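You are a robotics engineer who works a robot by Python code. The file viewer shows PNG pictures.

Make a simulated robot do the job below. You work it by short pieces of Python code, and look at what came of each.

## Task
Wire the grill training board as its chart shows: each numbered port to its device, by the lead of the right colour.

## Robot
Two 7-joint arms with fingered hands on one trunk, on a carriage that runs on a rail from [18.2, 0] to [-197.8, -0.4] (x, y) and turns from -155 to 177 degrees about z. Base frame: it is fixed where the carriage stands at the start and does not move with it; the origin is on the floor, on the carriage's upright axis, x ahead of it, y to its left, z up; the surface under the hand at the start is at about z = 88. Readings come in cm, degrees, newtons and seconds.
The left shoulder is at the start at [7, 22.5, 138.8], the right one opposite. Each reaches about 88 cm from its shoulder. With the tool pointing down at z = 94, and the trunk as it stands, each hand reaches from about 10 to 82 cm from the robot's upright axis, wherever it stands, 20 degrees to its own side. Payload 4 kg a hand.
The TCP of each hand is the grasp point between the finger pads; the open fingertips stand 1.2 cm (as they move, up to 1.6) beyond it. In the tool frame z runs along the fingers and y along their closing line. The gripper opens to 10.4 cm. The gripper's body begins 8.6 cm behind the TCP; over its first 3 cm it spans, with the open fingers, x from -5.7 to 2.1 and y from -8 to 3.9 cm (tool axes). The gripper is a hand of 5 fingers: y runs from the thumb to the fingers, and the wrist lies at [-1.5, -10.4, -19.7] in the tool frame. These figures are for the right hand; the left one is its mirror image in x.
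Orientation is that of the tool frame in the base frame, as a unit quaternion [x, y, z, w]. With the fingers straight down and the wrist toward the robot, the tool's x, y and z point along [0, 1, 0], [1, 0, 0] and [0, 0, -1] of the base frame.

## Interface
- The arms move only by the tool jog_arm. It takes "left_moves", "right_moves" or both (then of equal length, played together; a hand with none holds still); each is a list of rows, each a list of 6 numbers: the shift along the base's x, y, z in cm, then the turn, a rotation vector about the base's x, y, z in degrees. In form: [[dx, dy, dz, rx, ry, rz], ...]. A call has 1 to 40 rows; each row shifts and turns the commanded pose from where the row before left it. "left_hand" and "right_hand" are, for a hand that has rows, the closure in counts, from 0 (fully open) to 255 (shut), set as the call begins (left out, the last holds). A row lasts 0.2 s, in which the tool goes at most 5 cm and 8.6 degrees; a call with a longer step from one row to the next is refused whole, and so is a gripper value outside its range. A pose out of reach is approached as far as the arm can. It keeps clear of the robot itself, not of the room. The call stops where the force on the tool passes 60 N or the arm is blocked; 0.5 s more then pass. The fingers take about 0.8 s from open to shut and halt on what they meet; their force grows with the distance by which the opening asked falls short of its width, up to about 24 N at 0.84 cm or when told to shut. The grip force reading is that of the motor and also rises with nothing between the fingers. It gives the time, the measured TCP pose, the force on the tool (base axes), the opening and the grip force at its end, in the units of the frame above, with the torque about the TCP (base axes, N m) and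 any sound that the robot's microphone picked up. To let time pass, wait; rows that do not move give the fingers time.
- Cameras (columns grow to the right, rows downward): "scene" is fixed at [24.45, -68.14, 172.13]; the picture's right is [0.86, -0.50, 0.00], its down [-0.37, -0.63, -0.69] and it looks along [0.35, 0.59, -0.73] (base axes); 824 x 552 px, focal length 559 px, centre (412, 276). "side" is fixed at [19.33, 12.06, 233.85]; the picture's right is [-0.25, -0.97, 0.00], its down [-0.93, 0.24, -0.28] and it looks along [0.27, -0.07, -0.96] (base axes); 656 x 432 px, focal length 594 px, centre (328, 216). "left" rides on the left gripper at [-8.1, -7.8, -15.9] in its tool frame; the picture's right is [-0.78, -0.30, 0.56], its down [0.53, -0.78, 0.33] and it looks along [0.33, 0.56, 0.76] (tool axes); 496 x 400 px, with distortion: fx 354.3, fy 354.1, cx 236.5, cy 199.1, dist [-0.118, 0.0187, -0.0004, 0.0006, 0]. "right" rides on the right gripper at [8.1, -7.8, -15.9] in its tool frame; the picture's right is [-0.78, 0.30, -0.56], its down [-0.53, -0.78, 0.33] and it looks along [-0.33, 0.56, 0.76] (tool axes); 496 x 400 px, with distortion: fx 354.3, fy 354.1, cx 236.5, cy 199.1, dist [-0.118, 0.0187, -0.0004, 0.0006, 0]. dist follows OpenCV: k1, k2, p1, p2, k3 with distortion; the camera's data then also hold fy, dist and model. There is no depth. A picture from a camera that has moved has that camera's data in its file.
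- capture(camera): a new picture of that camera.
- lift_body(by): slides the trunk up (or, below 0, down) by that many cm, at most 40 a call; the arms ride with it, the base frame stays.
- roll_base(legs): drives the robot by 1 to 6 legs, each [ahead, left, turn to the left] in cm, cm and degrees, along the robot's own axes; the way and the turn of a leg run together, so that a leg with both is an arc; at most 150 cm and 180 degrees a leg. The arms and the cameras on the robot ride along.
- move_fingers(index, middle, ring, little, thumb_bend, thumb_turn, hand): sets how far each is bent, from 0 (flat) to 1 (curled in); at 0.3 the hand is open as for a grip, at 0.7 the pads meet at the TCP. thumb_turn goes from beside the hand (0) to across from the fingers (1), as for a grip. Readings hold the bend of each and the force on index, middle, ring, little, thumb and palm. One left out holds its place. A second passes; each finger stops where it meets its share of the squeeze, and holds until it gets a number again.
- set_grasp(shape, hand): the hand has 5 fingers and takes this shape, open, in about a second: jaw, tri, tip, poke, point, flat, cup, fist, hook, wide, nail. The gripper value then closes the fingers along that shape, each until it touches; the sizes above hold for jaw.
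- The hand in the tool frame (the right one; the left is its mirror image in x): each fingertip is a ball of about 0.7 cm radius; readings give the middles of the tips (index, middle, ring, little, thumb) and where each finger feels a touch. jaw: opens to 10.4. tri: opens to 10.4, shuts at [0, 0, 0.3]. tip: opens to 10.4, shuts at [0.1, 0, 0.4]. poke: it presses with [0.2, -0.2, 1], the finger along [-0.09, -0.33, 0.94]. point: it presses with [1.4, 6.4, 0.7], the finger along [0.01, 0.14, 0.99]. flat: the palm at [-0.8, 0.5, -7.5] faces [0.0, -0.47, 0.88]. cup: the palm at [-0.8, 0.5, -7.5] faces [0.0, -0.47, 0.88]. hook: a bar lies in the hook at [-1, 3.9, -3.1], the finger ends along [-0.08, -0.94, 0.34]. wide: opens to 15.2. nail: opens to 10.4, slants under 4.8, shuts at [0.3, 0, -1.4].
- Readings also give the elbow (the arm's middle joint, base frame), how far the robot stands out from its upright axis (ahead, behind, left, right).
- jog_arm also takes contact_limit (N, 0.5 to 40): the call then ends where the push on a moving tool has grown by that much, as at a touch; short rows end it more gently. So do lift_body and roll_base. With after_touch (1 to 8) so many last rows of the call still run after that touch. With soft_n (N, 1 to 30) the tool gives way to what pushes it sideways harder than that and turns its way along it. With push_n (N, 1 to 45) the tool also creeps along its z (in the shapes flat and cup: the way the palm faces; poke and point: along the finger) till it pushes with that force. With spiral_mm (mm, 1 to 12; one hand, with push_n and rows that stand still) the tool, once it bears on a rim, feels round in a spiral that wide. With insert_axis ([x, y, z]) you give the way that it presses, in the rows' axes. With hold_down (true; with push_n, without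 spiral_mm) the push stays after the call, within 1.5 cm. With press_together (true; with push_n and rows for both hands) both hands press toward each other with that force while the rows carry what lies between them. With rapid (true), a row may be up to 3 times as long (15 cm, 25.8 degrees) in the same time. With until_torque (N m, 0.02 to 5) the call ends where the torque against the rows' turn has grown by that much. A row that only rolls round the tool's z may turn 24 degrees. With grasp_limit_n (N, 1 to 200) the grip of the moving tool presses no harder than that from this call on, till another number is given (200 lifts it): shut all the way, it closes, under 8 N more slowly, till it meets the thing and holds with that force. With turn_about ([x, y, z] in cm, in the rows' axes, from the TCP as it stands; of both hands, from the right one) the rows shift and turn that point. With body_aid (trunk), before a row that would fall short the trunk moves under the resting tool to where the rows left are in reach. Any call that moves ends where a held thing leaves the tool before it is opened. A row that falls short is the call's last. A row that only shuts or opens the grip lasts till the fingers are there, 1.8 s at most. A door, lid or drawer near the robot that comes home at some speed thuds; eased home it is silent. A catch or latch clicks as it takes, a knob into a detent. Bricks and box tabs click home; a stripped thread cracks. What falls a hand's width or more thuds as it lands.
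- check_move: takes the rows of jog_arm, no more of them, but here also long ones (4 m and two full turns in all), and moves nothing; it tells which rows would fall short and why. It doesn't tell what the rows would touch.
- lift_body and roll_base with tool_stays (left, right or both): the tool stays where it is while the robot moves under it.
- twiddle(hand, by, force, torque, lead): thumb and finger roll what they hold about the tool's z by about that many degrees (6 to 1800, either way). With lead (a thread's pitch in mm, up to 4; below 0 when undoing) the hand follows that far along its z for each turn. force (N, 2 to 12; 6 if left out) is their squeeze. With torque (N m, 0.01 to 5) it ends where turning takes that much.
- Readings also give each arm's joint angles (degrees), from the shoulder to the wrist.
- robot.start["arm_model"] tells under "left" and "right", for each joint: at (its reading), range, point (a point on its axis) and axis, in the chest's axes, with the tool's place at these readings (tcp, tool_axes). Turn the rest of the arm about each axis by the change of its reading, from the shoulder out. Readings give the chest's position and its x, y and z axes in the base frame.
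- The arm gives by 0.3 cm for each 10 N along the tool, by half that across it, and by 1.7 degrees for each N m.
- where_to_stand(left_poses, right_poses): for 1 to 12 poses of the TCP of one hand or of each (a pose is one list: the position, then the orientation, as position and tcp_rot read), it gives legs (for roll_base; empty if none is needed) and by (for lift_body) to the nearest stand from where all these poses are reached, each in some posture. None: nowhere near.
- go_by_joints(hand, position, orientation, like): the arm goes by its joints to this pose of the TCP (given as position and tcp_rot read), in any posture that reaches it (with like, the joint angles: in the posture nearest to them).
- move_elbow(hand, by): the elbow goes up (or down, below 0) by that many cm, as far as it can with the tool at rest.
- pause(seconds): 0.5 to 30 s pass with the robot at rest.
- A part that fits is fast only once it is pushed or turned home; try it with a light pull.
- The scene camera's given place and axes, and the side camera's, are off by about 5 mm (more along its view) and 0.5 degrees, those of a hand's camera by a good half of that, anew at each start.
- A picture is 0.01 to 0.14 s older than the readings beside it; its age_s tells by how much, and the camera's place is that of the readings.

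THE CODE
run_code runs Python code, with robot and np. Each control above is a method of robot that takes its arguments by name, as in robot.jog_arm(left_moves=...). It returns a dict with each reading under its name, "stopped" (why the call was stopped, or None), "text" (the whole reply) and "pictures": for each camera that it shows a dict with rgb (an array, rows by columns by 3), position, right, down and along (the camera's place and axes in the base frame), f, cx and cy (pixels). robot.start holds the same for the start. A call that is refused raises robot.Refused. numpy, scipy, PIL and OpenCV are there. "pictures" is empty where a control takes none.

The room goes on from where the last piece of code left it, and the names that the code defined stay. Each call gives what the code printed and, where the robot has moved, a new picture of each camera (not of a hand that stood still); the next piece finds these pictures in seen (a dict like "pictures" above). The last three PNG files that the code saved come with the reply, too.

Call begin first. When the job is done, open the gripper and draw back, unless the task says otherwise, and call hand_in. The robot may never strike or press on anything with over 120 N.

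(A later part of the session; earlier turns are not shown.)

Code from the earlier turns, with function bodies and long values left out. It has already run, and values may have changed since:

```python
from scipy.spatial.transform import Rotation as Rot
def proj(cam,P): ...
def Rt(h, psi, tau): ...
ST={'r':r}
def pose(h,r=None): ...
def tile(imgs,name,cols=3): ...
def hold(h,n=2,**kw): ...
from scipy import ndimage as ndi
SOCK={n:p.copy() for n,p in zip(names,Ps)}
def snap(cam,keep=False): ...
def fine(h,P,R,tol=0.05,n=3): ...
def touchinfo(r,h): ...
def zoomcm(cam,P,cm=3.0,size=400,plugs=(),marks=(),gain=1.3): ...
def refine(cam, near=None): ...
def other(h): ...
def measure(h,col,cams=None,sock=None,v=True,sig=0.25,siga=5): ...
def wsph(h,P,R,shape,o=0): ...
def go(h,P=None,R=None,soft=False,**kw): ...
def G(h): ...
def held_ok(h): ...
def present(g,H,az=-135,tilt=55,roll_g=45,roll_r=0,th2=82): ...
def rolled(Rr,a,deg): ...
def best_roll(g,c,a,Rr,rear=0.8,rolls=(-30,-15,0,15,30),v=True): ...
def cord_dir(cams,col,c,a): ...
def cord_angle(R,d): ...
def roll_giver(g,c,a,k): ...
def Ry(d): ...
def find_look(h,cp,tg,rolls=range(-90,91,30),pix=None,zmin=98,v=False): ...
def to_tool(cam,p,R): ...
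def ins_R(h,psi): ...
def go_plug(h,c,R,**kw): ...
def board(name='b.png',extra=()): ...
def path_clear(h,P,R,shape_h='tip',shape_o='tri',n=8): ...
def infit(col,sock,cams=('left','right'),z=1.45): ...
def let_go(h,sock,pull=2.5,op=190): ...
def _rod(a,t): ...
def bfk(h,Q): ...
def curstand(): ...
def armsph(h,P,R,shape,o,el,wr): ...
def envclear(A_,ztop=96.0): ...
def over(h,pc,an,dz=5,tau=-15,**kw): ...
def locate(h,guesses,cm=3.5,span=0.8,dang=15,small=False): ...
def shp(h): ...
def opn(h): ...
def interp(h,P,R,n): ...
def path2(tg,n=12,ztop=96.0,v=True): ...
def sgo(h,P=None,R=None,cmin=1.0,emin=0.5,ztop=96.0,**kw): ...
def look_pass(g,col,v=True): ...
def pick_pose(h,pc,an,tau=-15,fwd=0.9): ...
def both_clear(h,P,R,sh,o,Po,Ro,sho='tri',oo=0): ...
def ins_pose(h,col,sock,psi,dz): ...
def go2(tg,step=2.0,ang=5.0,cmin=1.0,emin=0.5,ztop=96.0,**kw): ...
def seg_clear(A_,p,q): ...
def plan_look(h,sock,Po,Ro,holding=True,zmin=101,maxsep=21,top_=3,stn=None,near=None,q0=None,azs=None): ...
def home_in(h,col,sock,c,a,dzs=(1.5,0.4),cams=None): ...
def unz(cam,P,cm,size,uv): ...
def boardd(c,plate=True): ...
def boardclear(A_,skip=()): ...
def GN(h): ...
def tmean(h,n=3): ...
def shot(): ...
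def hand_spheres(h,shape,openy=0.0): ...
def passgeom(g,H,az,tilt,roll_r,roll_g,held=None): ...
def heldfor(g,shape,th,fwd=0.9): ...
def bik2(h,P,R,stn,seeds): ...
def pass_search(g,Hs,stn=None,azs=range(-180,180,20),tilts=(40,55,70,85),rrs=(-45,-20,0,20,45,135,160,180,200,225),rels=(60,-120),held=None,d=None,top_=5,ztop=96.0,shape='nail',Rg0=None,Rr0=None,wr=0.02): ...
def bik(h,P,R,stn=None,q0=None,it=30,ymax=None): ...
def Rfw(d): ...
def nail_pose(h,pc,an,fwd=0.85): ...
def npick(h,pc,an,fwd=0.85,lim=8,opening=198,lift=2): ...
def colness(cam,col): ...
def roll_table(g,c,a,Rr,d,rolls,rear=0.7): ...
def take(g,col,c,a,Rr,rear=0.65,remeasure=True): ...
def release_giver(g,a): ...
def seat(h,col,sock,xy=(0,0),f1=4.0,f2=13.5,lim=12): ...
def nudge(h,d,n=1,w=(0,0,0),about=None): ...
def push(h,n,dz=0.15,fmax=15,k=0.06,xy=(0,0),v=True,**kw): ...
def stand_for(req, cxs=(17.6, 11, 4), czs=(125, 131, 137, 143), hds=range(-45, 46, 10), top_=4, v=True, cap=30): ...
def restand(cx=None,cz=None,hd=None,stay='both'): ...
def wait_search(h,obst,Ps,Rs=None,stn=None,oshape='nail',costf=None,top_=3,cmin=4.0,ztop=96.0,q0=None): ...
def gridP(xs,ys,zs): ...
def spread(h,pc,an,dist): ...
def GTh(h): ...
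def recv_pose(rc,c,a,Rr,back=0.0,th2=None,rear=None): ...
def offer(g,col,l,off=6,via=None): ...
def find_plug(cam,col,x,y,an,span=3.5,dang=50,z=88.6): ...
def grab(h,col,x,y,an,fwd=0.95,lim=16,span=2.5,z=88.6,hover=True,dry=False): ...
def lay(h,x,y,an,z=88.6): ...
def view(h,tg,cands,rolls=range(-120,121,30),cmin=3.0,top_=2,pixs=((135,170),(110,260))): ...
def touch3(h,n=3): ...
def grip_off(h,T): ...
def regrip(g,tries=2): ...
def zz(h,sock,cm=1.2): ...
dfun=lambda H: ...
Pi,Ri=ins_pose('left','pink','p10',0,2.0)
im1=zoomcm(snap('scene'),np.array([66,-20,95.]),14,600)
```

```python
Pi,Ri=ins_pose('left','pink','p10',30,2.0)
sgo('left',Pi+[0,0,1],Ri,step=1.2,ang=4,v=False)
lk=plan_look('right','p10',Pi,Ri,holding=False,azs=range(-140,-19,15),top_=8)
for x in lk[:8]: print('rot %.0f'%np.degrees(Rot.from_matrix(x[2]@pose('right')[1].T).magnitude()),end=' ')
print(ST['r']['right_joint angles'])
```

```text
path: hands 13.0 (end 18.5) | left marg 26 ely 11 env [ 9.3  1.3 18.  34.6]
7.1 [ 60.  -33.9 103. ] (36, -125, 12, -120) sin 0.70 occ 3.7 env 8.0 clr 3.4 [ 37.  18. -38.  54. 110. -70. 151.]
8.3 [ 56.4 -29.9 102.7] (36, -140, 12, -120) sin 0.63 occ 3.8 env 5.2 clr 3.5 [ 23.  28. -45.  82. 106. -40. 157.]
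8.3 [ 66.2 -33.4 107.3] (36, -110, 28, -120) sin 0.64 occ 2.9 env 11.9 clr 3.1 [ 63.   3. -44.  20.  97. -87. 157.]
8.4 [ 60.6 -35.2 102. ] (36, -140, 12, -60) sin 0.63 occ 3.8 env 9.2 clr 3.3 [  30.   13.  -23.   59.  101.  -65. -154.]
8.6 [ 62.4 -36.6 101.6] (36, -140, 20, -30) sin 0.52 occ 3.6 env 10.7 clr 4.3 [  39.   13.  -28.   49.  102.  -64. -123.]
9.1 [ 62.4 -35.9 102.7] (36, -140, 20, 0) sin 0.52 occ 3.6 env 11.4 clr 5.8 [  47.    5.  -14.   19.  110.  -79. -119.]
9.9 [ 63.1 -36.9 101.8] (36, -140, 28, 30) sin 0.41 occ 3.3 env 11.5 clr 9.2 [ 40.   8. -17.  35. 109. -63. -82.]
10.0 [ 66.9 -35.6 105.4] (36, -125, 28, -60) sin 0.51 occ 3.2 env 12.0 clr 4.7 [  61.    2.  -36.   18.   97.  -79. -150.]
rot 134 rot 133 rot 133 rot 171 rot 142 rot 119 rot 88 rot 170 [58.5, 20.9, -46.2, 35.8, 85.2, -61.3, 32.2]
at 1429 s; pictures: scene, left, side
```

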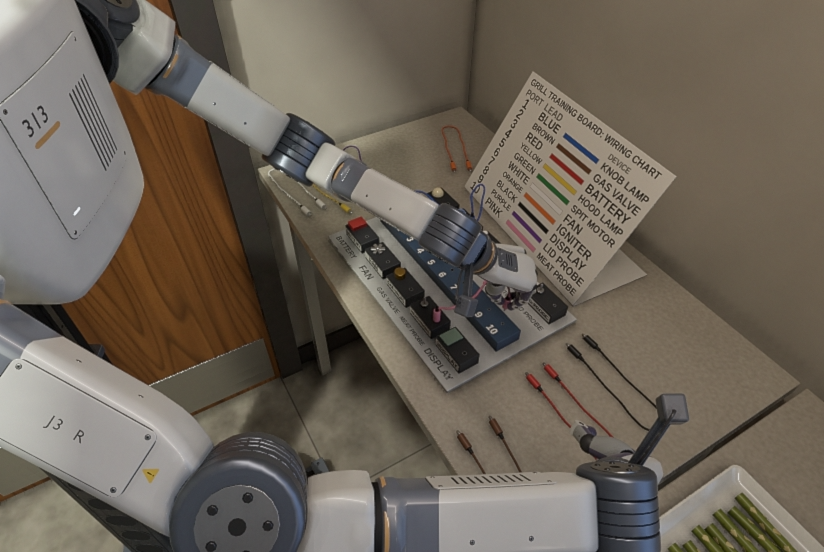

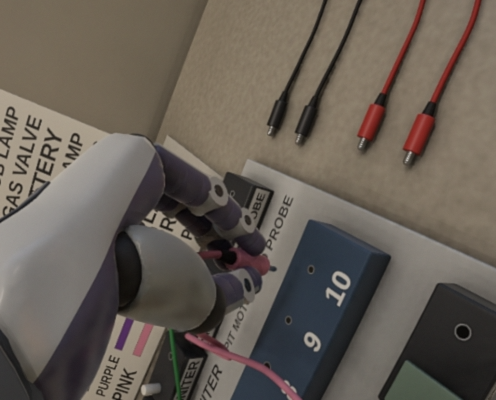

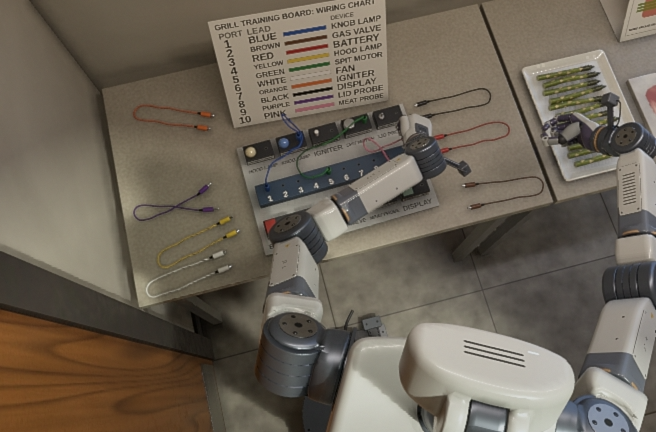

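```python
Pi,Ri=ins_pose('left','pink','p10',42,2.0)
sgo('left',Pi+[0,0,0.7],Ri,step=1.2,ang=4,v=False)
sgo('right',lk[0][1]+[-2,-8,4],lk[0][2],v=False)
sgo('right',lk[0][1],lk[0][2])
c,a,tip,ims=measure('left','pink',['left','right'],'p10')
c,a,ims=home_in('left','pink','p10',c,a,dzs=(1.2,0.4));tile(ims+zz('left','p10'),'m.png',2)
```

```text
path: hands 18.5 (end 21.6) | left marg 37 ely 13 env [ 9.   1.  18.  32.3]
path: hands 12.7 (end 12.7) | right marg 21 ely -45 env [13.6 16.8 39.9 90.5]
path: hands 6.5 (end 6.5) | right marg 20 ely -42 env [ 9.9  7.8 33.4 87.4]
right p [ 59.88 -33.66 103.05] z [ 0.9   0.44 -0.01] y [-0.39  0.78 -0.5 ] F [0.0, -0.1, -0.6] w 2.3 gf 0.1 q [35.6, 17.5, -34.7, 54.6, 106.8, -71.5, 151.1] elb [15.66, -40.99, 116.87] stop: None
meas tip [ 71.23 -21.09  94.7 ] axis [ 0.12  0.14 -0.98] ('off', array([0.5 , 0.32, 2.7 ])) [[11.3, 8.5, 1.7], [16.7, 5.2, 3.8]] nref [3, 0] tool [-0.18  0.11  0.84] [-0.1  -0.02  0.99] gf 6.1
meas tip [ 70.66 -21.26  93.11] axis [-0.03  0.03 -1.  ] ('off', array([-0.07,  0.16,  1.11])) [[10.7, 1.6, 1.2], [17.9, 5.6, 3.4]] nref [3, 0] tool [-0.18  0.27  0.94] [-0.11 -0.06  0.99] gf 6.0
meas tip [ 70.65 -21.38  92.46] axis [ 0.01  0.02 -1.  ] ('off', array([-0.09,  0.03,  0.46])) [[10.5, 2.5, 1.4], [15.7, 4.1, 3.5]] nref [3, 0] tool [-0.12  0.18  0.82] [-0.08 -0.07  0.99] gf 6.1
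at 1442 s; pictures: scene, right, left, side, m.png
```

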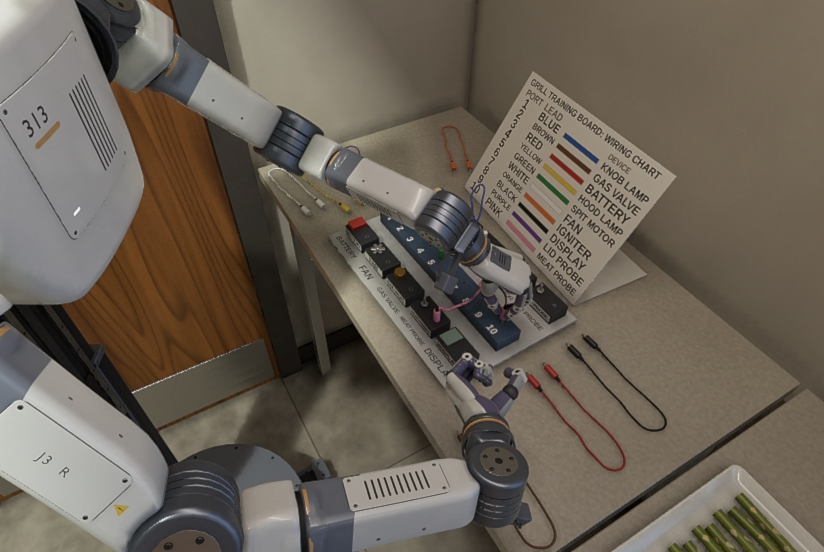

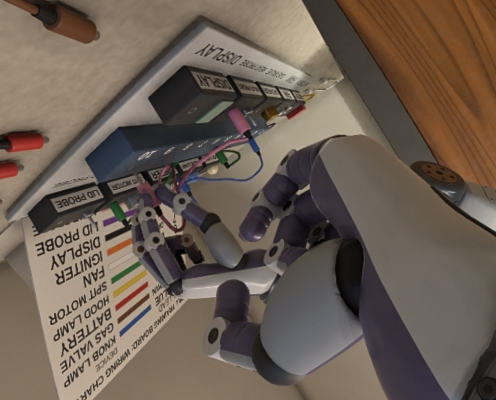

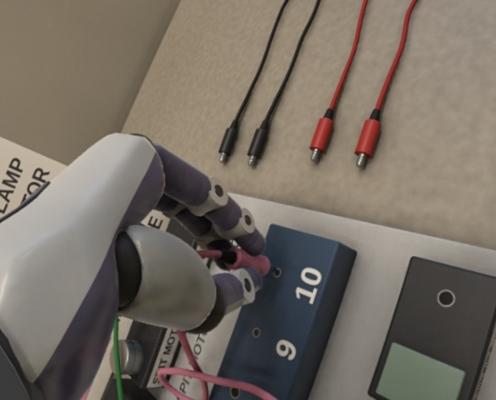

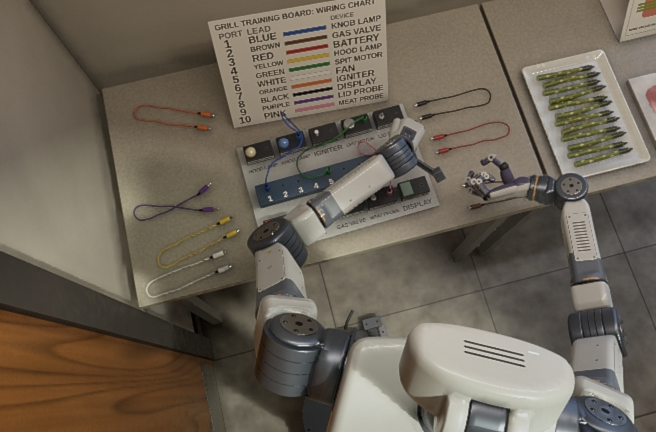

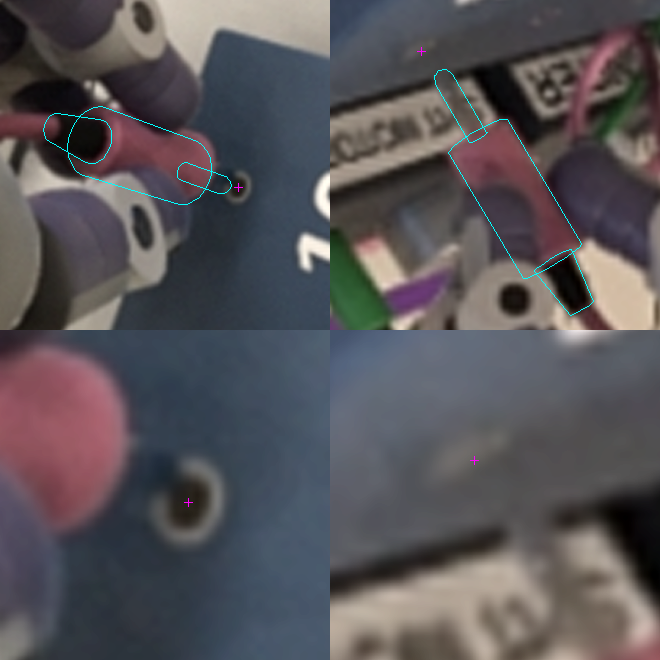

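```python
def zz(h,sock,cm=1.2,hs=(0.2,0.5,1.0)):
    out=[]
    for n in (h,other(h)):
        out.append(zoomcm(refine(snap(n)),SOCK[sock]+[0,0,0.4],cm,400,[],[SOCK[sock]+[0,0,t] for t in (0,)+tuple(hs)],gain=1.7))
    return out
nudge('left',[0.15,0.13,-0.15])
c,a,tip,ims=measure('left','pink',['left','right'],'p10');tile(zz('left','p10',1.5,(0.3,1.0,1.7))+ims,'m.png',2)
```

```text
[ 70.73 -21.16  95.98] F [0.17, -0.16, 0.13] [4.2, 3.9, 5.4] [[-0.6, 0.47, 0.45], [0.46, 0.5, 0.26], [0.07, -0.39, 0.31]]
meas tip [ 70.86 -21.29  92.38] axis [ 0.01  0.02 -1.  ] ('off', array([0.12, 0.12, 0.38])) [[11.8, 2.3, 1.4], [14.8, 3.1, 3.5]] nref [3, 0] tool [-0.16  0.15  0.89] [-0.08 -0.06  0.99] gf 5.6
at 1443 s; pictures: scene, side, m.png
```

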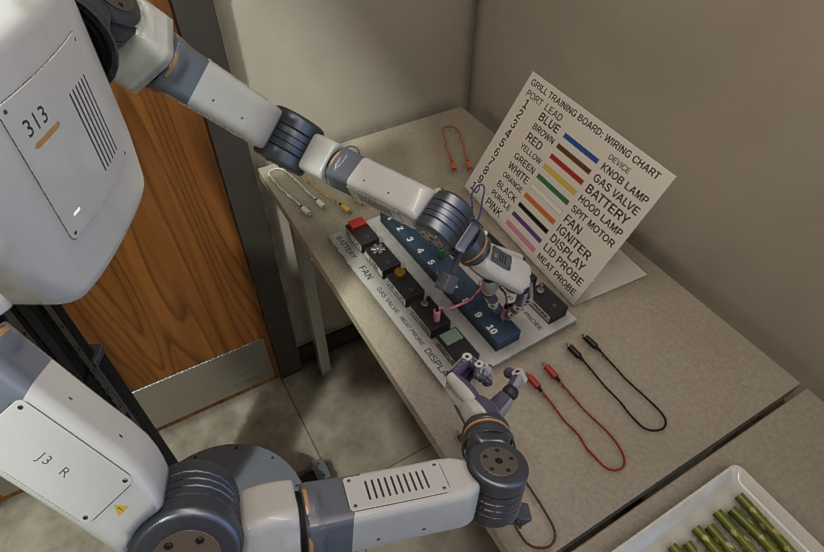

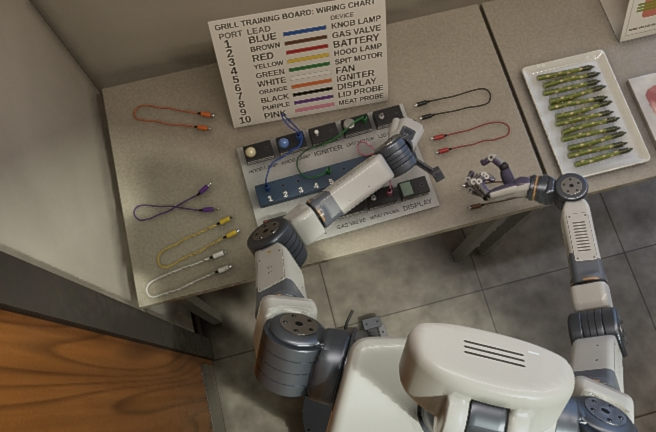

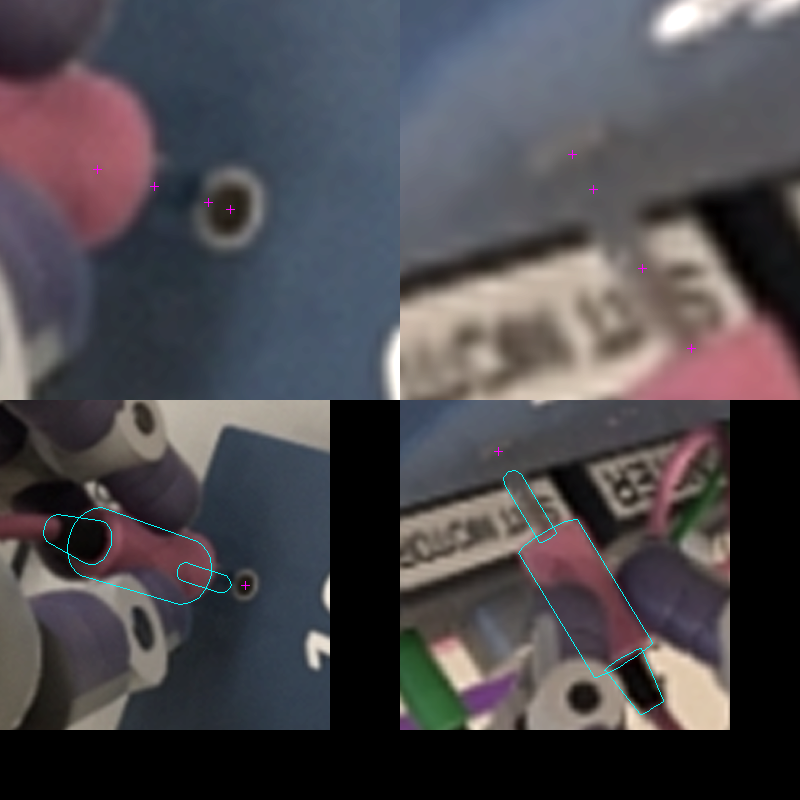

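```python
def seat2(h,sock,xy=(0,0),mind=0.65,f1=3.5,f2=13.5,lim=12):
    z0=pose(h)[0][2]
    s=push(h,15,0.13,f1,xy=xy,v=False);d=z0-pose(h)[0][2];print('entered %.2f'%d,touchinfo(ST['r'],h))
    if not s and d<mind: print('SHALLOW');return False
    if not s: s=push(h,14,0.15,f2,**{h+'_hand':255},grasp_limit_n=lim)
    print('snap' if s else 'NO SNAP','travel %.2f'%(z0-pose(h)[0][2]))
    return s
s=seat2('left','p10',mind=0.75)
tile(zz('left','p10',2.0,()),'m.png',2)
```

```text
entered 0.95 {'left_mean force': [-0.1, -0.24, 3.89], 'left_finger forces': [4.5, 4.4, 0.1, 0.0, 6.1, 0.0], 'left_touch': [[-0.61, 0.5, 0.55], [0.48, 0.46, 0.33], None, None, [0.03, -0.37, 0.28]]}
0 [ 70.58 -21.03  94.7 ] F [0.01 0.44 3.17] ff [8.3, 8.5, 10.8] ty [0.46, 0.59, -0.4]
1 [ 70.69 -20.97  94.7 ] F [-0.27 -0.59  4.35] ff [8.6, 8.5, 11.1] ty [0.5, 0.59, -0.48]
2 [ 70.67 -21.01  94.67] F [ 0.26 -0.08  5.37] ff [8.3, 8.7, 11.3] ty [0.51, 0.51, -0.41]
3 [ 70.62 -21.16  94.51] F [-0.4  -0.1   6.76] ff [8.7, 9.0, 11.9] ty [0.55, 0.59, -0.39]
4 [ 70.61 -21.16  94.46] F [-0.5   0.25  7.52] ff [7.4, 5.9, 11.9] ty [0.44, 0.52, -0.25]
5 [ 70.73 -21.08  94.46] F [-1.54  0.38  8.93] ff [7.5, 6.1, 12.8] ty [0.5, 0.56, -0.27]
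6 [ 70.6  -21.13  94.42] F [-0.62  1.05 10.04] ff [8.9, 8.0, 12.7] ty [0.55, 0.6, -0.32]
7 [ 70.58 -21.16  94.29] F [-1.18  0.34 11.6 ] ff [9.2, 8.0, 13.0] ty [0.41, 0.59, -0.31]
  >> heard: snap
8 [ 70.55 -21.18  93.88] F [-0.38  0.04  8.99] ff [9.2, 7.8, 11.9] ty [0.59, 0.62, -0.28]
snap travel 2.09
at 1460 s; pictures: scene, left, side, m.png
```

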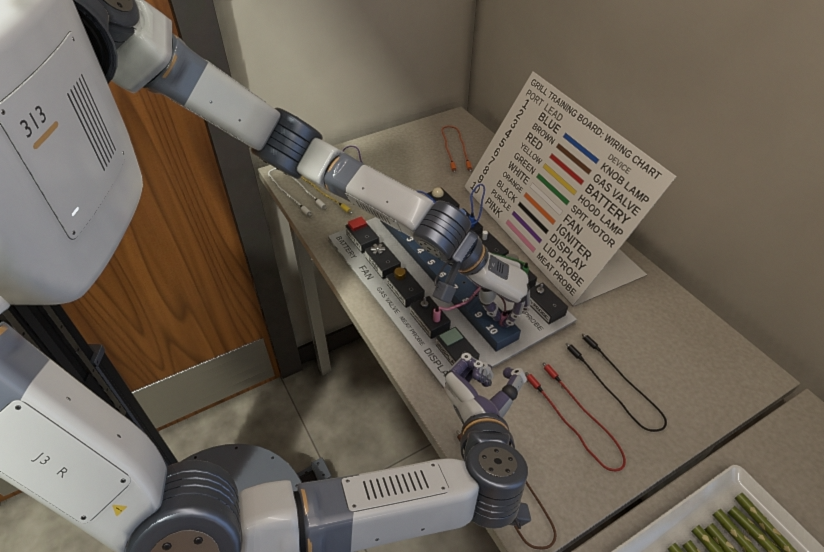

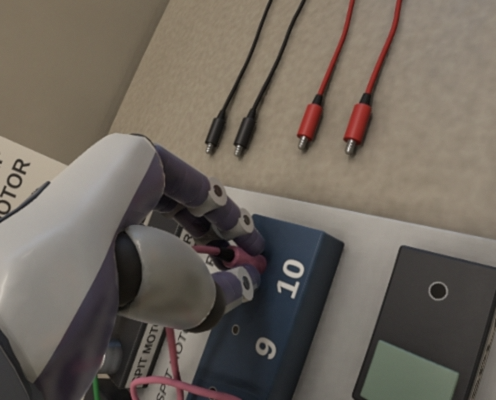

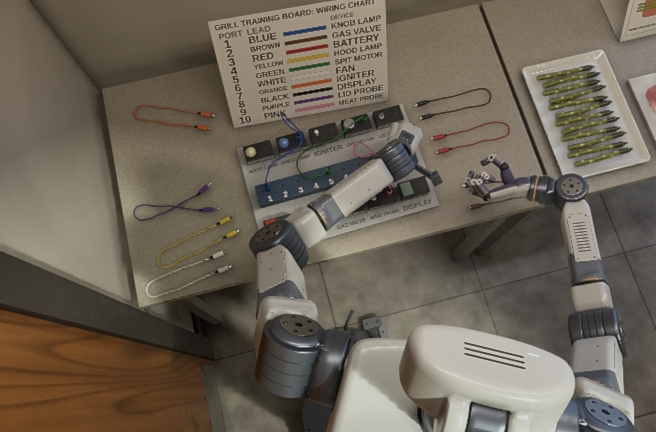

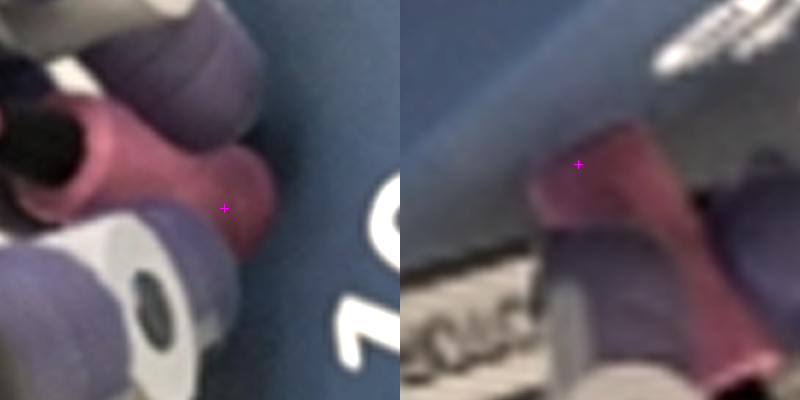

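```python
print(let_go('left','p10'));print(touchinfo(ST['r'],'left'))
tile([zoomcm(snap(n),SOCK['p10']+[0,2,4],8,400) for n in('left','right','scene')],'m.png')
```

```text
pull [-0.34, -1.39, -3.32] rose 0.36 gf 12.4
open 2.79 [0.0, 0.0, 0.1, 0.0, 0.1, 0.0]
[ 70.68 -20.97  98.22] None
True
{'left_finger forces': [0.0, 0.0, 0.0, 0.1, 0.1, 0.0]}
at 1470 s; pictures: scene, left, side, m.png
```

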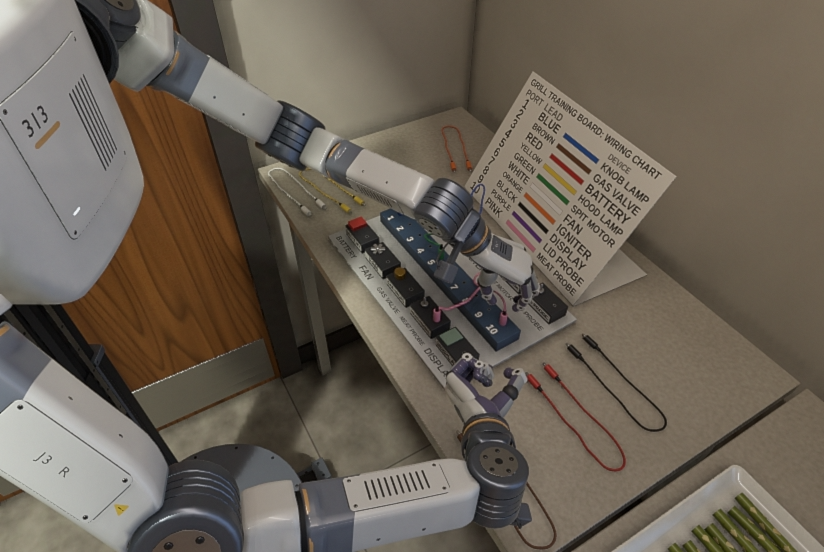

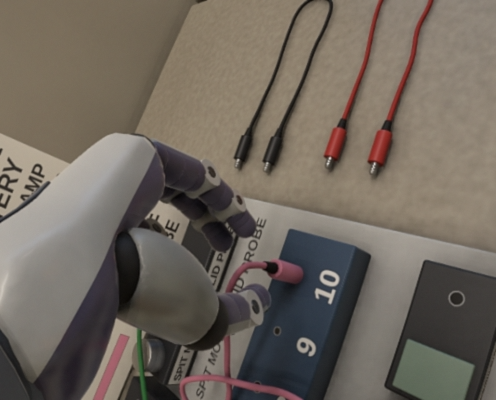

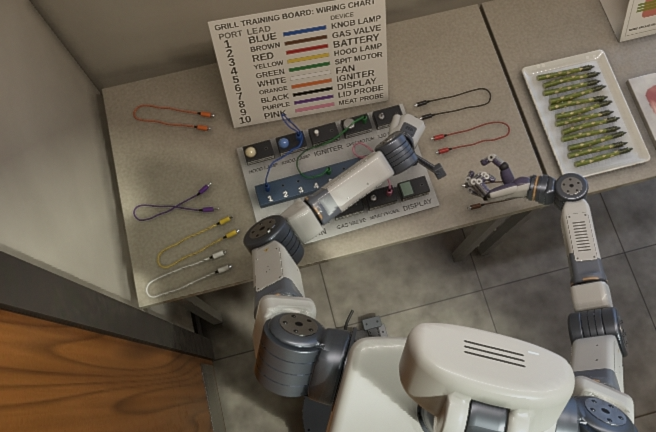

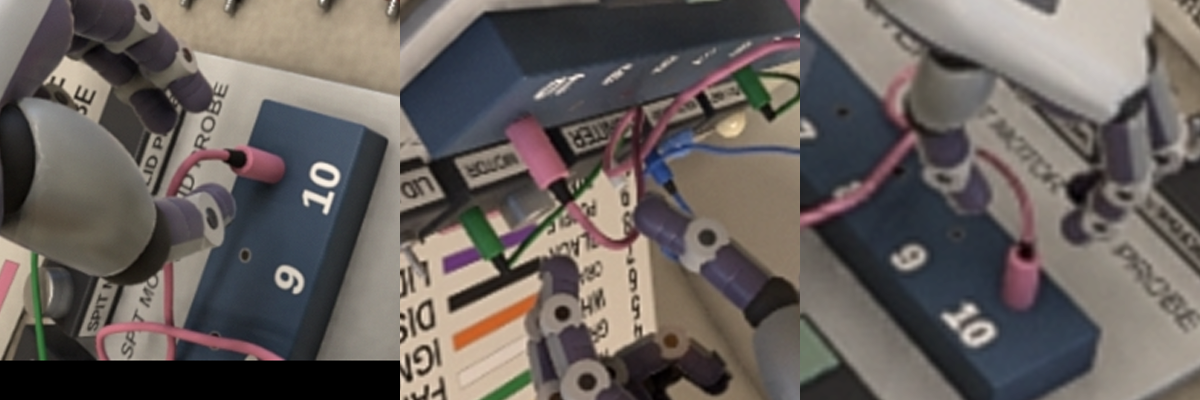

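```python
go('left',pose('left')[0]+[0,0,10],None,step=1.5,v=False)
sgo('left',[66,4,115],None,v=False)
board(extra=[zoomcm(snap('right'),np.array([70,-15,95.]),12,533),zoomcm(snap('left'),np.array([70,-15,95.]),12,533)])
```

```text
path: hands 16.4 (end 35.8) | left marg 17 ely 40 env [19.  11.  22.3  5.1]
at 1478 s; pictures: scene, left, side, b.png
```

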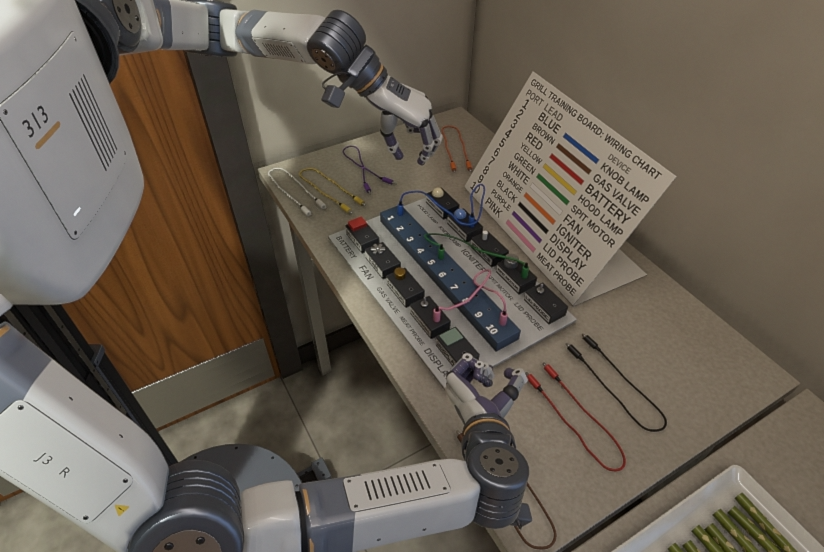

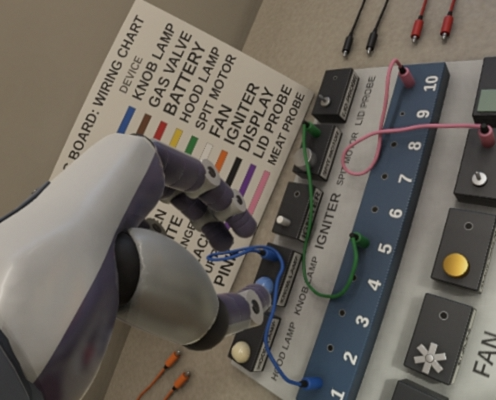

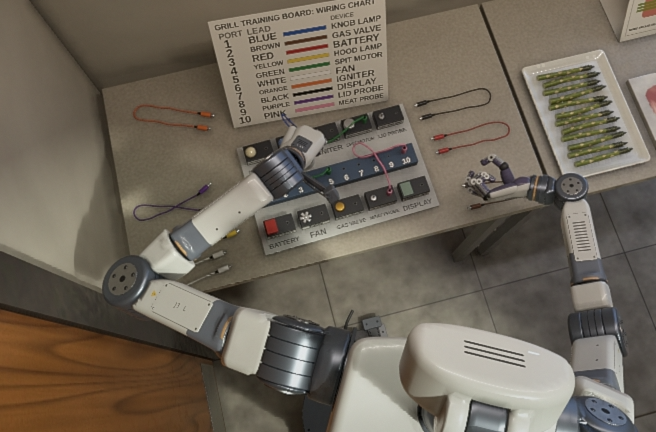

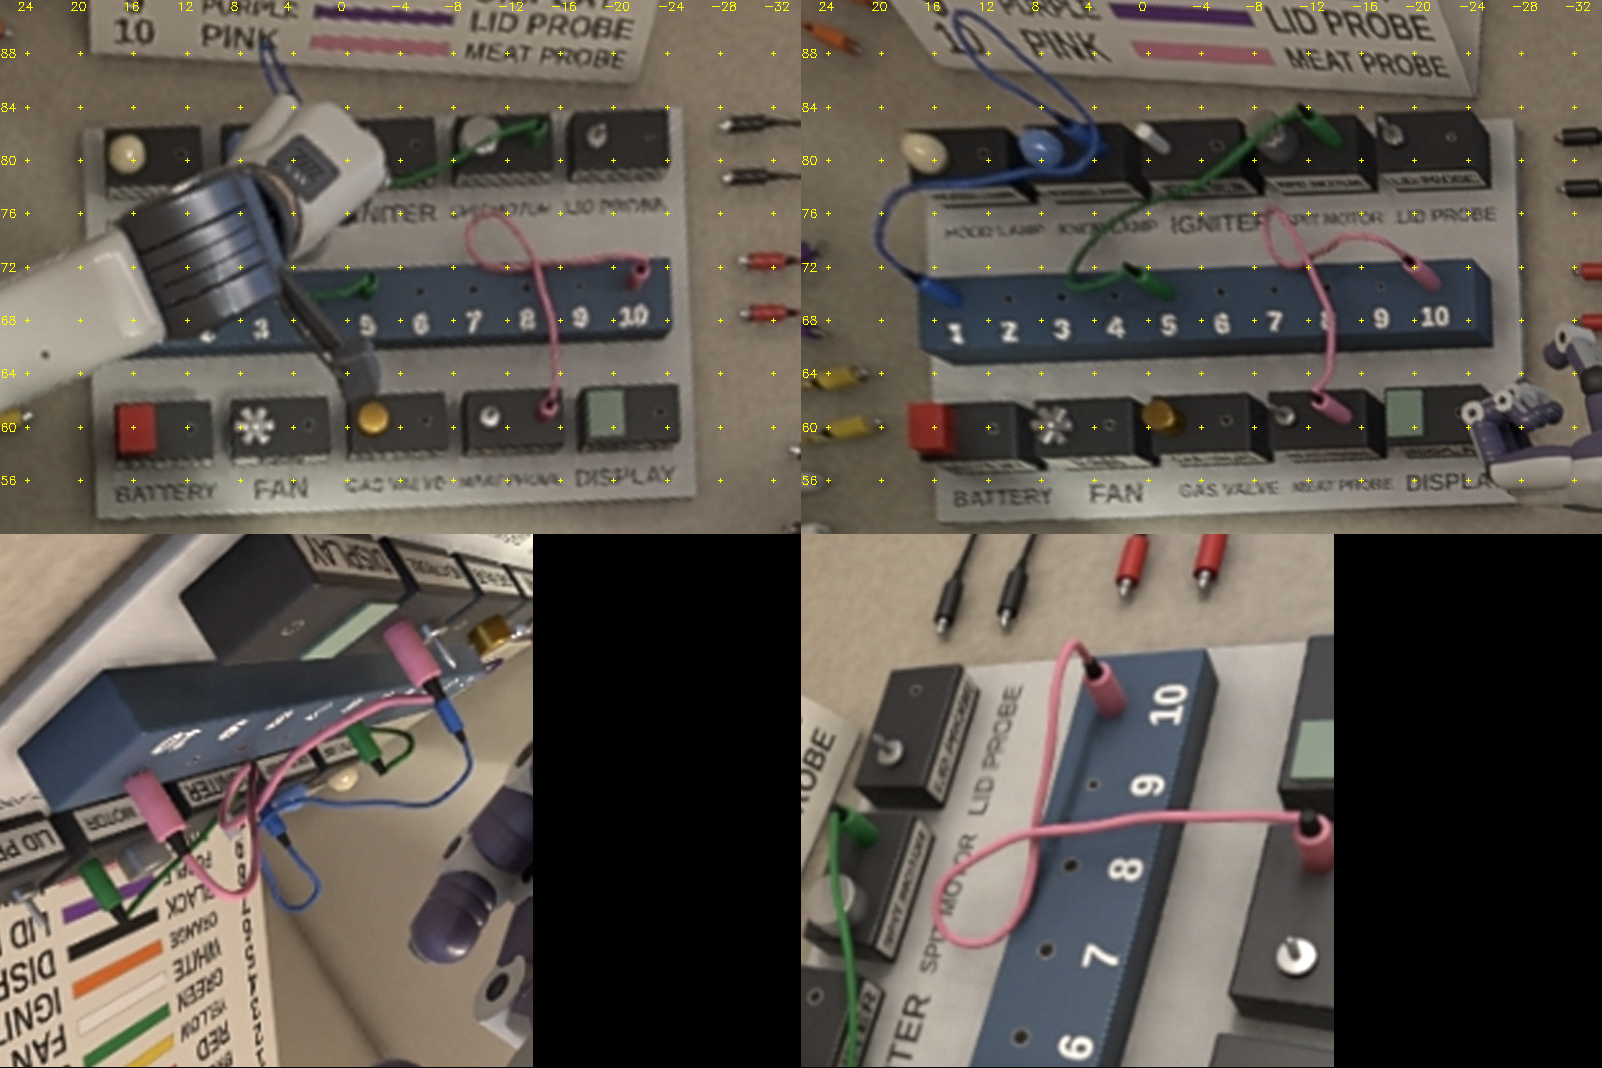

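```python
from scipy.interpolate import CubicSpline
from scipy.optimize import minimize
def cord3d(cams,col,pts,fix=(0,-1),blurs=(2.5,1.0),lam=0.02):
    pts=np.array(pts,float);n=len(pts);free=[i for i in range(n) if i not in [f%n for f in fix]]
    t=np.r_[0,np.cumsum(np.linalg.norm(np.diff(pts,axis=0),axis=1))];ts=np.linspace(0,t[-1],int(t[-1]*3))
    B=CubicSpline(t,np.eye(n))(ts);p0=pts.copy()
    for bl in blurs:
        Ms=[np.sqrt(np.clip(ndi.gaussian_filter(colness(c,col).astype(np.float32),bl),0,None)) for c in cams]
        def f(x):
            P=pts.copy();P[free]=x.reshape(-1,3);S=B@P
            v=sum(ndi.map_coordinates(M,proj(c,S)[:,::-1].T,order=1).mean() for c,M in zip(cams,Ms))
            return -v*30+lam*((P-p0)**2).sum()+3*(np.diff(S,2,axis=0)**2).sum()
        o=minimize(f,pts[free].ravel(),method='L-BFGS-B',options=dict(eps=0.02,maxiter=60));pts[free]=o.x.reshape(-1,3)
    S=B@pts;return pts,S
def showcord(cams,S,cm=12,size=500,name='m.png'):
    ims=[zoomcm(c,S.mean(0),cm,size,[],list(S[::3])) for c in cams];tile(ims,name,2)
cams=[snap(n) for n in('side','scene')]+[refine(snap(n)) for n in('left','right')]
pts,S=cord3d(cams,'pink',[(60.8,-14.7,94.9),(64.5,-15.3,95),(68,-14.8,95),(71.1,-13.9,95.2),(74,-12.5,94.5),(75.1,-10.5,93.7),(73.5,-9.3,92.6),(72,-11.3,92.3),(71.6,-14.5,94),(71.4,-18,96.5),(71,-20.6,97),(70.74,-21.4,95.6)])
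print(pts.round(1),np.linalg.norm(np.diff(S,axis=0),axis=1).sum());showcord(cams,S,9)
```

```text
[[ 60.8 -14.7  94.9]
 [ 63.5 -15.1  94.3]
 [ 69.5 -14.3  94.2]
 [ 71.4 -13.5  94.4]
 [ 71.8 -13.4  94.6]
 [ 75.3 -10.6  93.8]
 [ 73.3  -9.2  92.1]
 [ 71.5 -12.   93.1]
 [ 71.3 -13.7  94.3]
 [ 70.5 -18.9  97.9]
 [ 70.5 -20.8  97.6]
 [ 70.7 -21.4  95.6]] 37.37836406435396
at 1478 s; pictures: m.png
```

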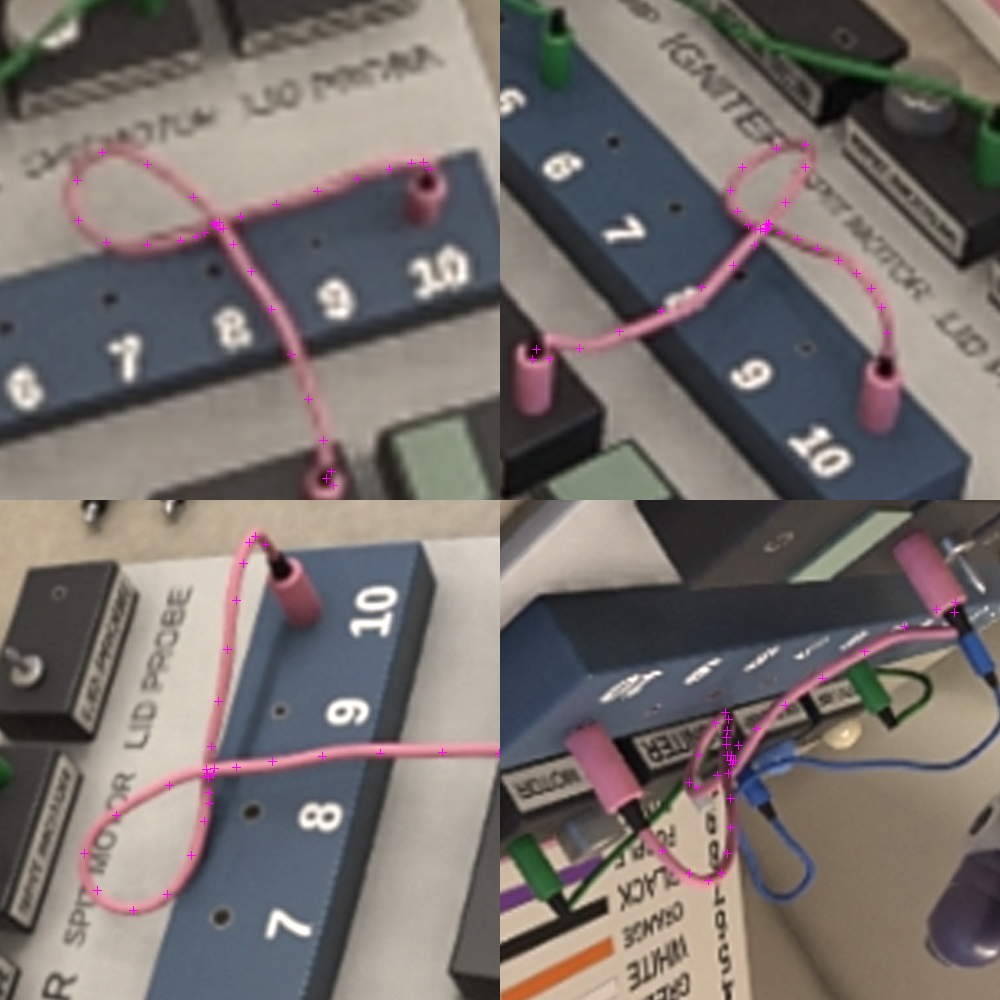

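```python
sgo('right',[55,-43,106],None,v=False)
R=Rt('left',29,0);P=np.array([74.9,-11.1,94.1])
print(boardclear(wsph('left',P,R,'tri',0.7)), bik('left',P,R)['marg'])
sgo('left',P+[0,0,7],R,v=False,left_hand=205)
sgo('left',P+[0,0,2.5],R,ztop=93,step=1,v=False);fine('left',P+[0,0,2.5],R)
cams=[snap(n) for n in('side','scene')]+[refine(snap(n)) for n in('left','right')]
tile([zoomcm(k,P,5,500,[],[P,pose('left')[0]]) for k in cams[1:]],'m.png');print(ST['r']['left_grip_width'])
```

```text
path: hands 35.8 (end 45.0) | right marg 21 ely -41 env [ 9.8  7.7 33.5 86.7]
[('strip', 1.36), ('spit_f', 1.91)] [49.28]
path: hands 28.8 (end 28.8) | left marg 17 ely 39 env [12.   4.  14.7  6.9]
path: hands 27.6 (end 27.6) | left marg 50 ely 21 env [ 7.5  2.5 12.7 24.2]
2.18
at 1486 s; pictures: scene, right, left, side, m.png
```

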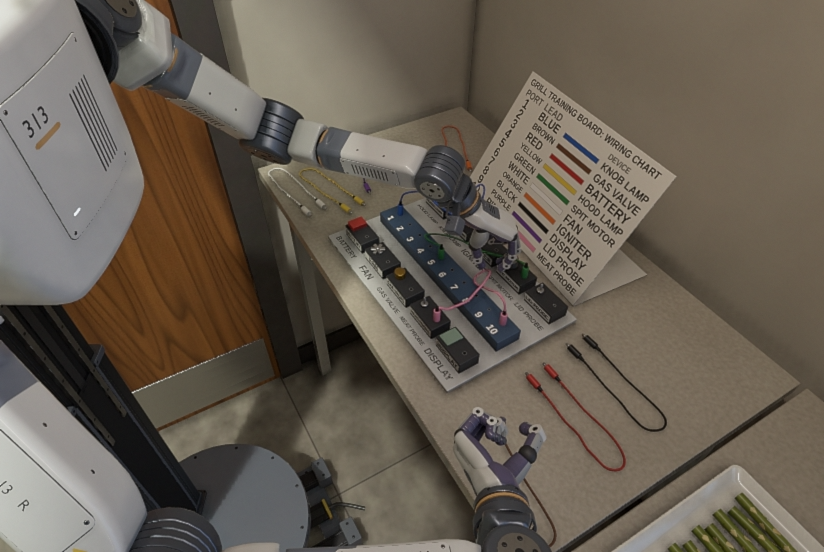

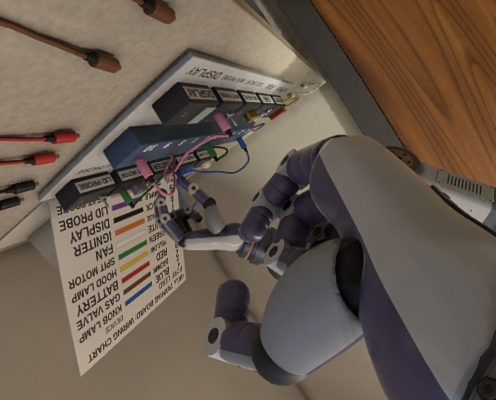

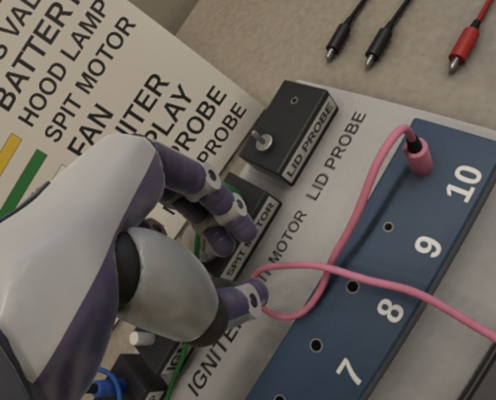

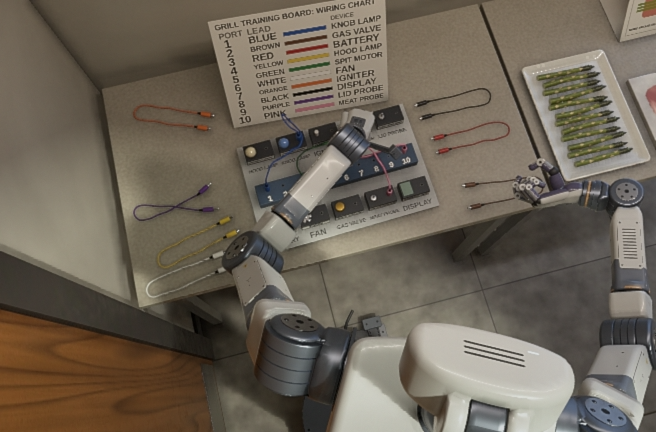

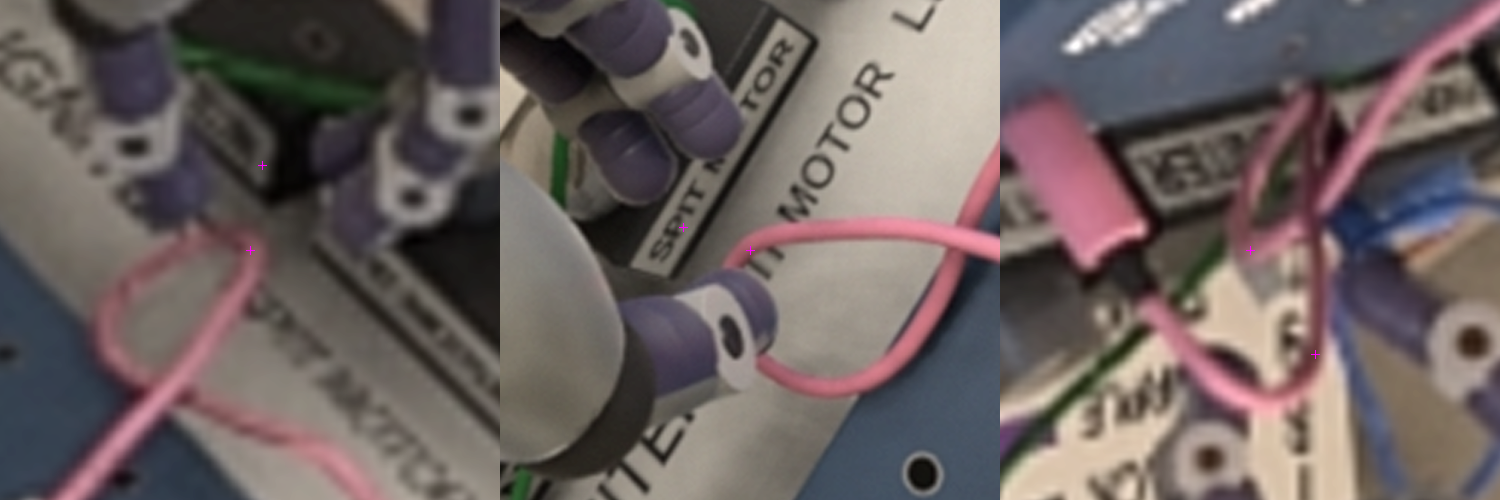

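```python
go('left',P+[0,0,-0.1],R,step=0.6,v=False);r=hold('left',6,left_hand=255,grasp_limit_n=6);print(r['left_grip_width'],touchinfo(r,'left'))
im1=zoomcm(snap('left'),P,4,500)
go('left',[74,-13,98],R,step=1,v=False,contact_limit=4);r=hold('left',2);print(touchinfo(r,'left'))
tile([im1,zoomcm(snap('left'),pose('left')[0],4,500),zoomcm(snap('scene'),pose('left')[0],12,500)],'m.png')
```

```text
0.0 {'left_mean force': [-0.01, -0.03, 0.05], 'left_finger forces': [0.1, 0.0, 0.0, 0.0, 0.0, 0.0]}
{'left_mean force': [-0.01, 0.06, -0.27], 'left_finger forces': [0.1, 0.1, 0.1, 0.0, 0.0, 0.0]}
at 1493 s; pictures: scene, left, side, m.png
```

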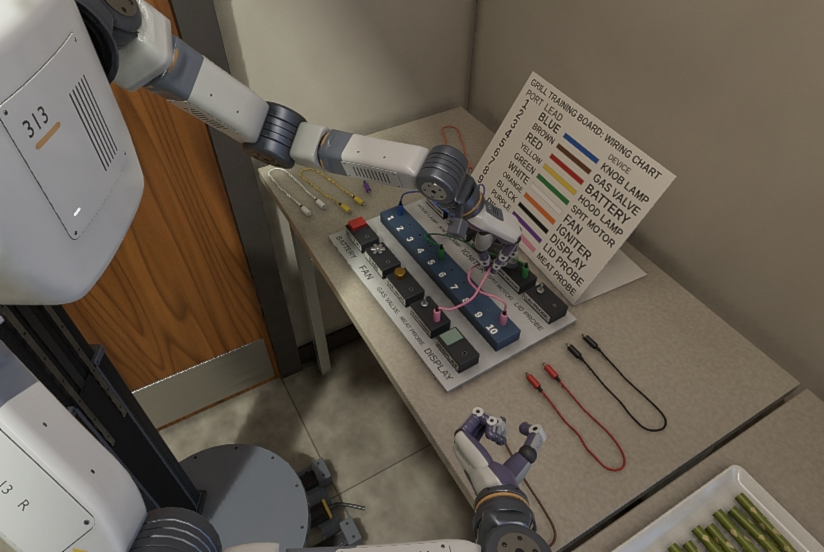

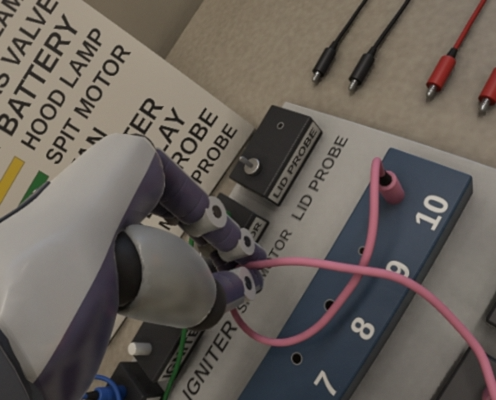

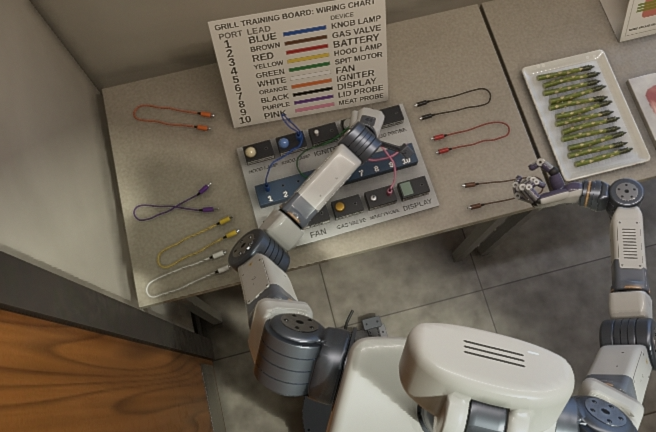

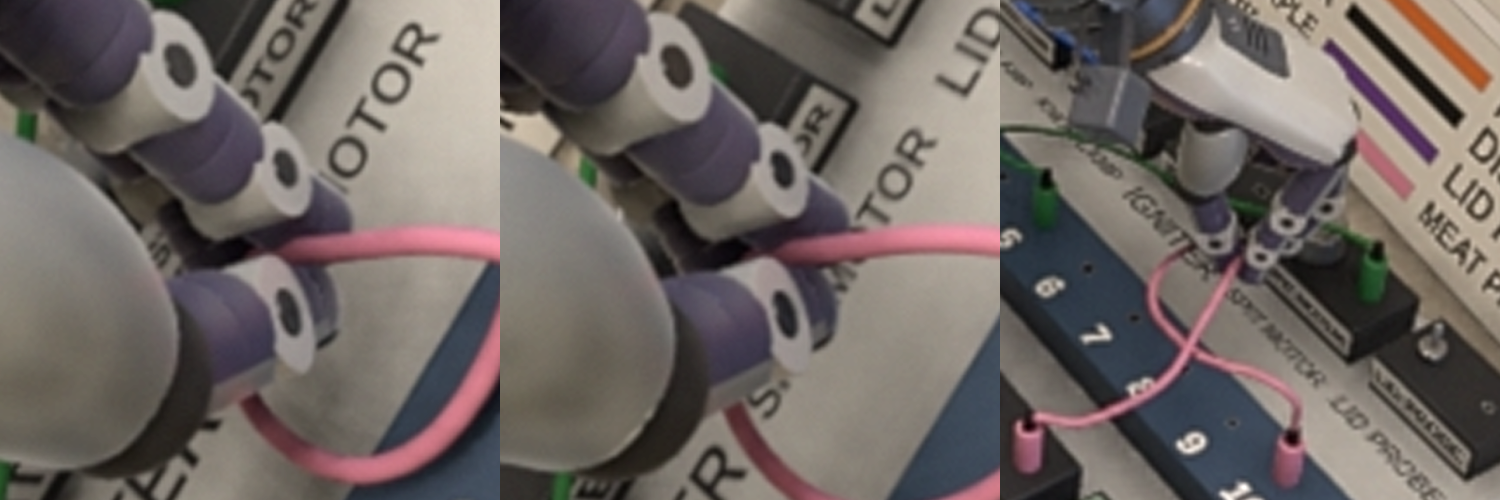

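```python
ims=[]
for P,psi in [([73,-17,103],45),([71,-22,103],70),([68,-26,100],90)]:
    sgo('left',P,Rt('left',psi,0),step=1.0,ang=5,v=False,contact_limit=4);r=hold('left',2);print(pose('left')[0],touchinfo(r,'left'))
    ims.append(zoomcm(snap('scene'),np.array([68,-20,96.]),14,500))
tile(ims,'m.png')
```

```text
path: hands 25.8 (end 26.2) | left marg 48 ely 19 env [ 9.   1.  14.6 26.3]
[ 72.98 -16.95 102.89] {'left_mean force': [-0.43, 0.09, -0.55], 'left_finger forces': [0.1, 0.1, 0.0, 0.1, 0.1, 0.1]}
path: hands 23.1 (end 23.1) | left marg 46 ely 18 env [13.8  5.8 17.6 27.3]
[ 71.07 -22.1  103.03] {'left_mean force': [-0.44, 0.07, -0.02], 'left_finger forces': [0.0, 0.1, 0.0, 0.0, 0.0, 0.1]}
path: hands 17.4 (end 17.4) | left marg 40 ely 15 env [10.9  2.9 19.3 34.2]
[ 67.95 -26.04 100.03] {'left_mean force': [0.34, 0.07, -0.22], 'left_finger forces': [0.1, 0.1, 0.0, 0.0, 0.1, 0.0]}
at 1504 s; pictures: scene, left, side, m.png
```

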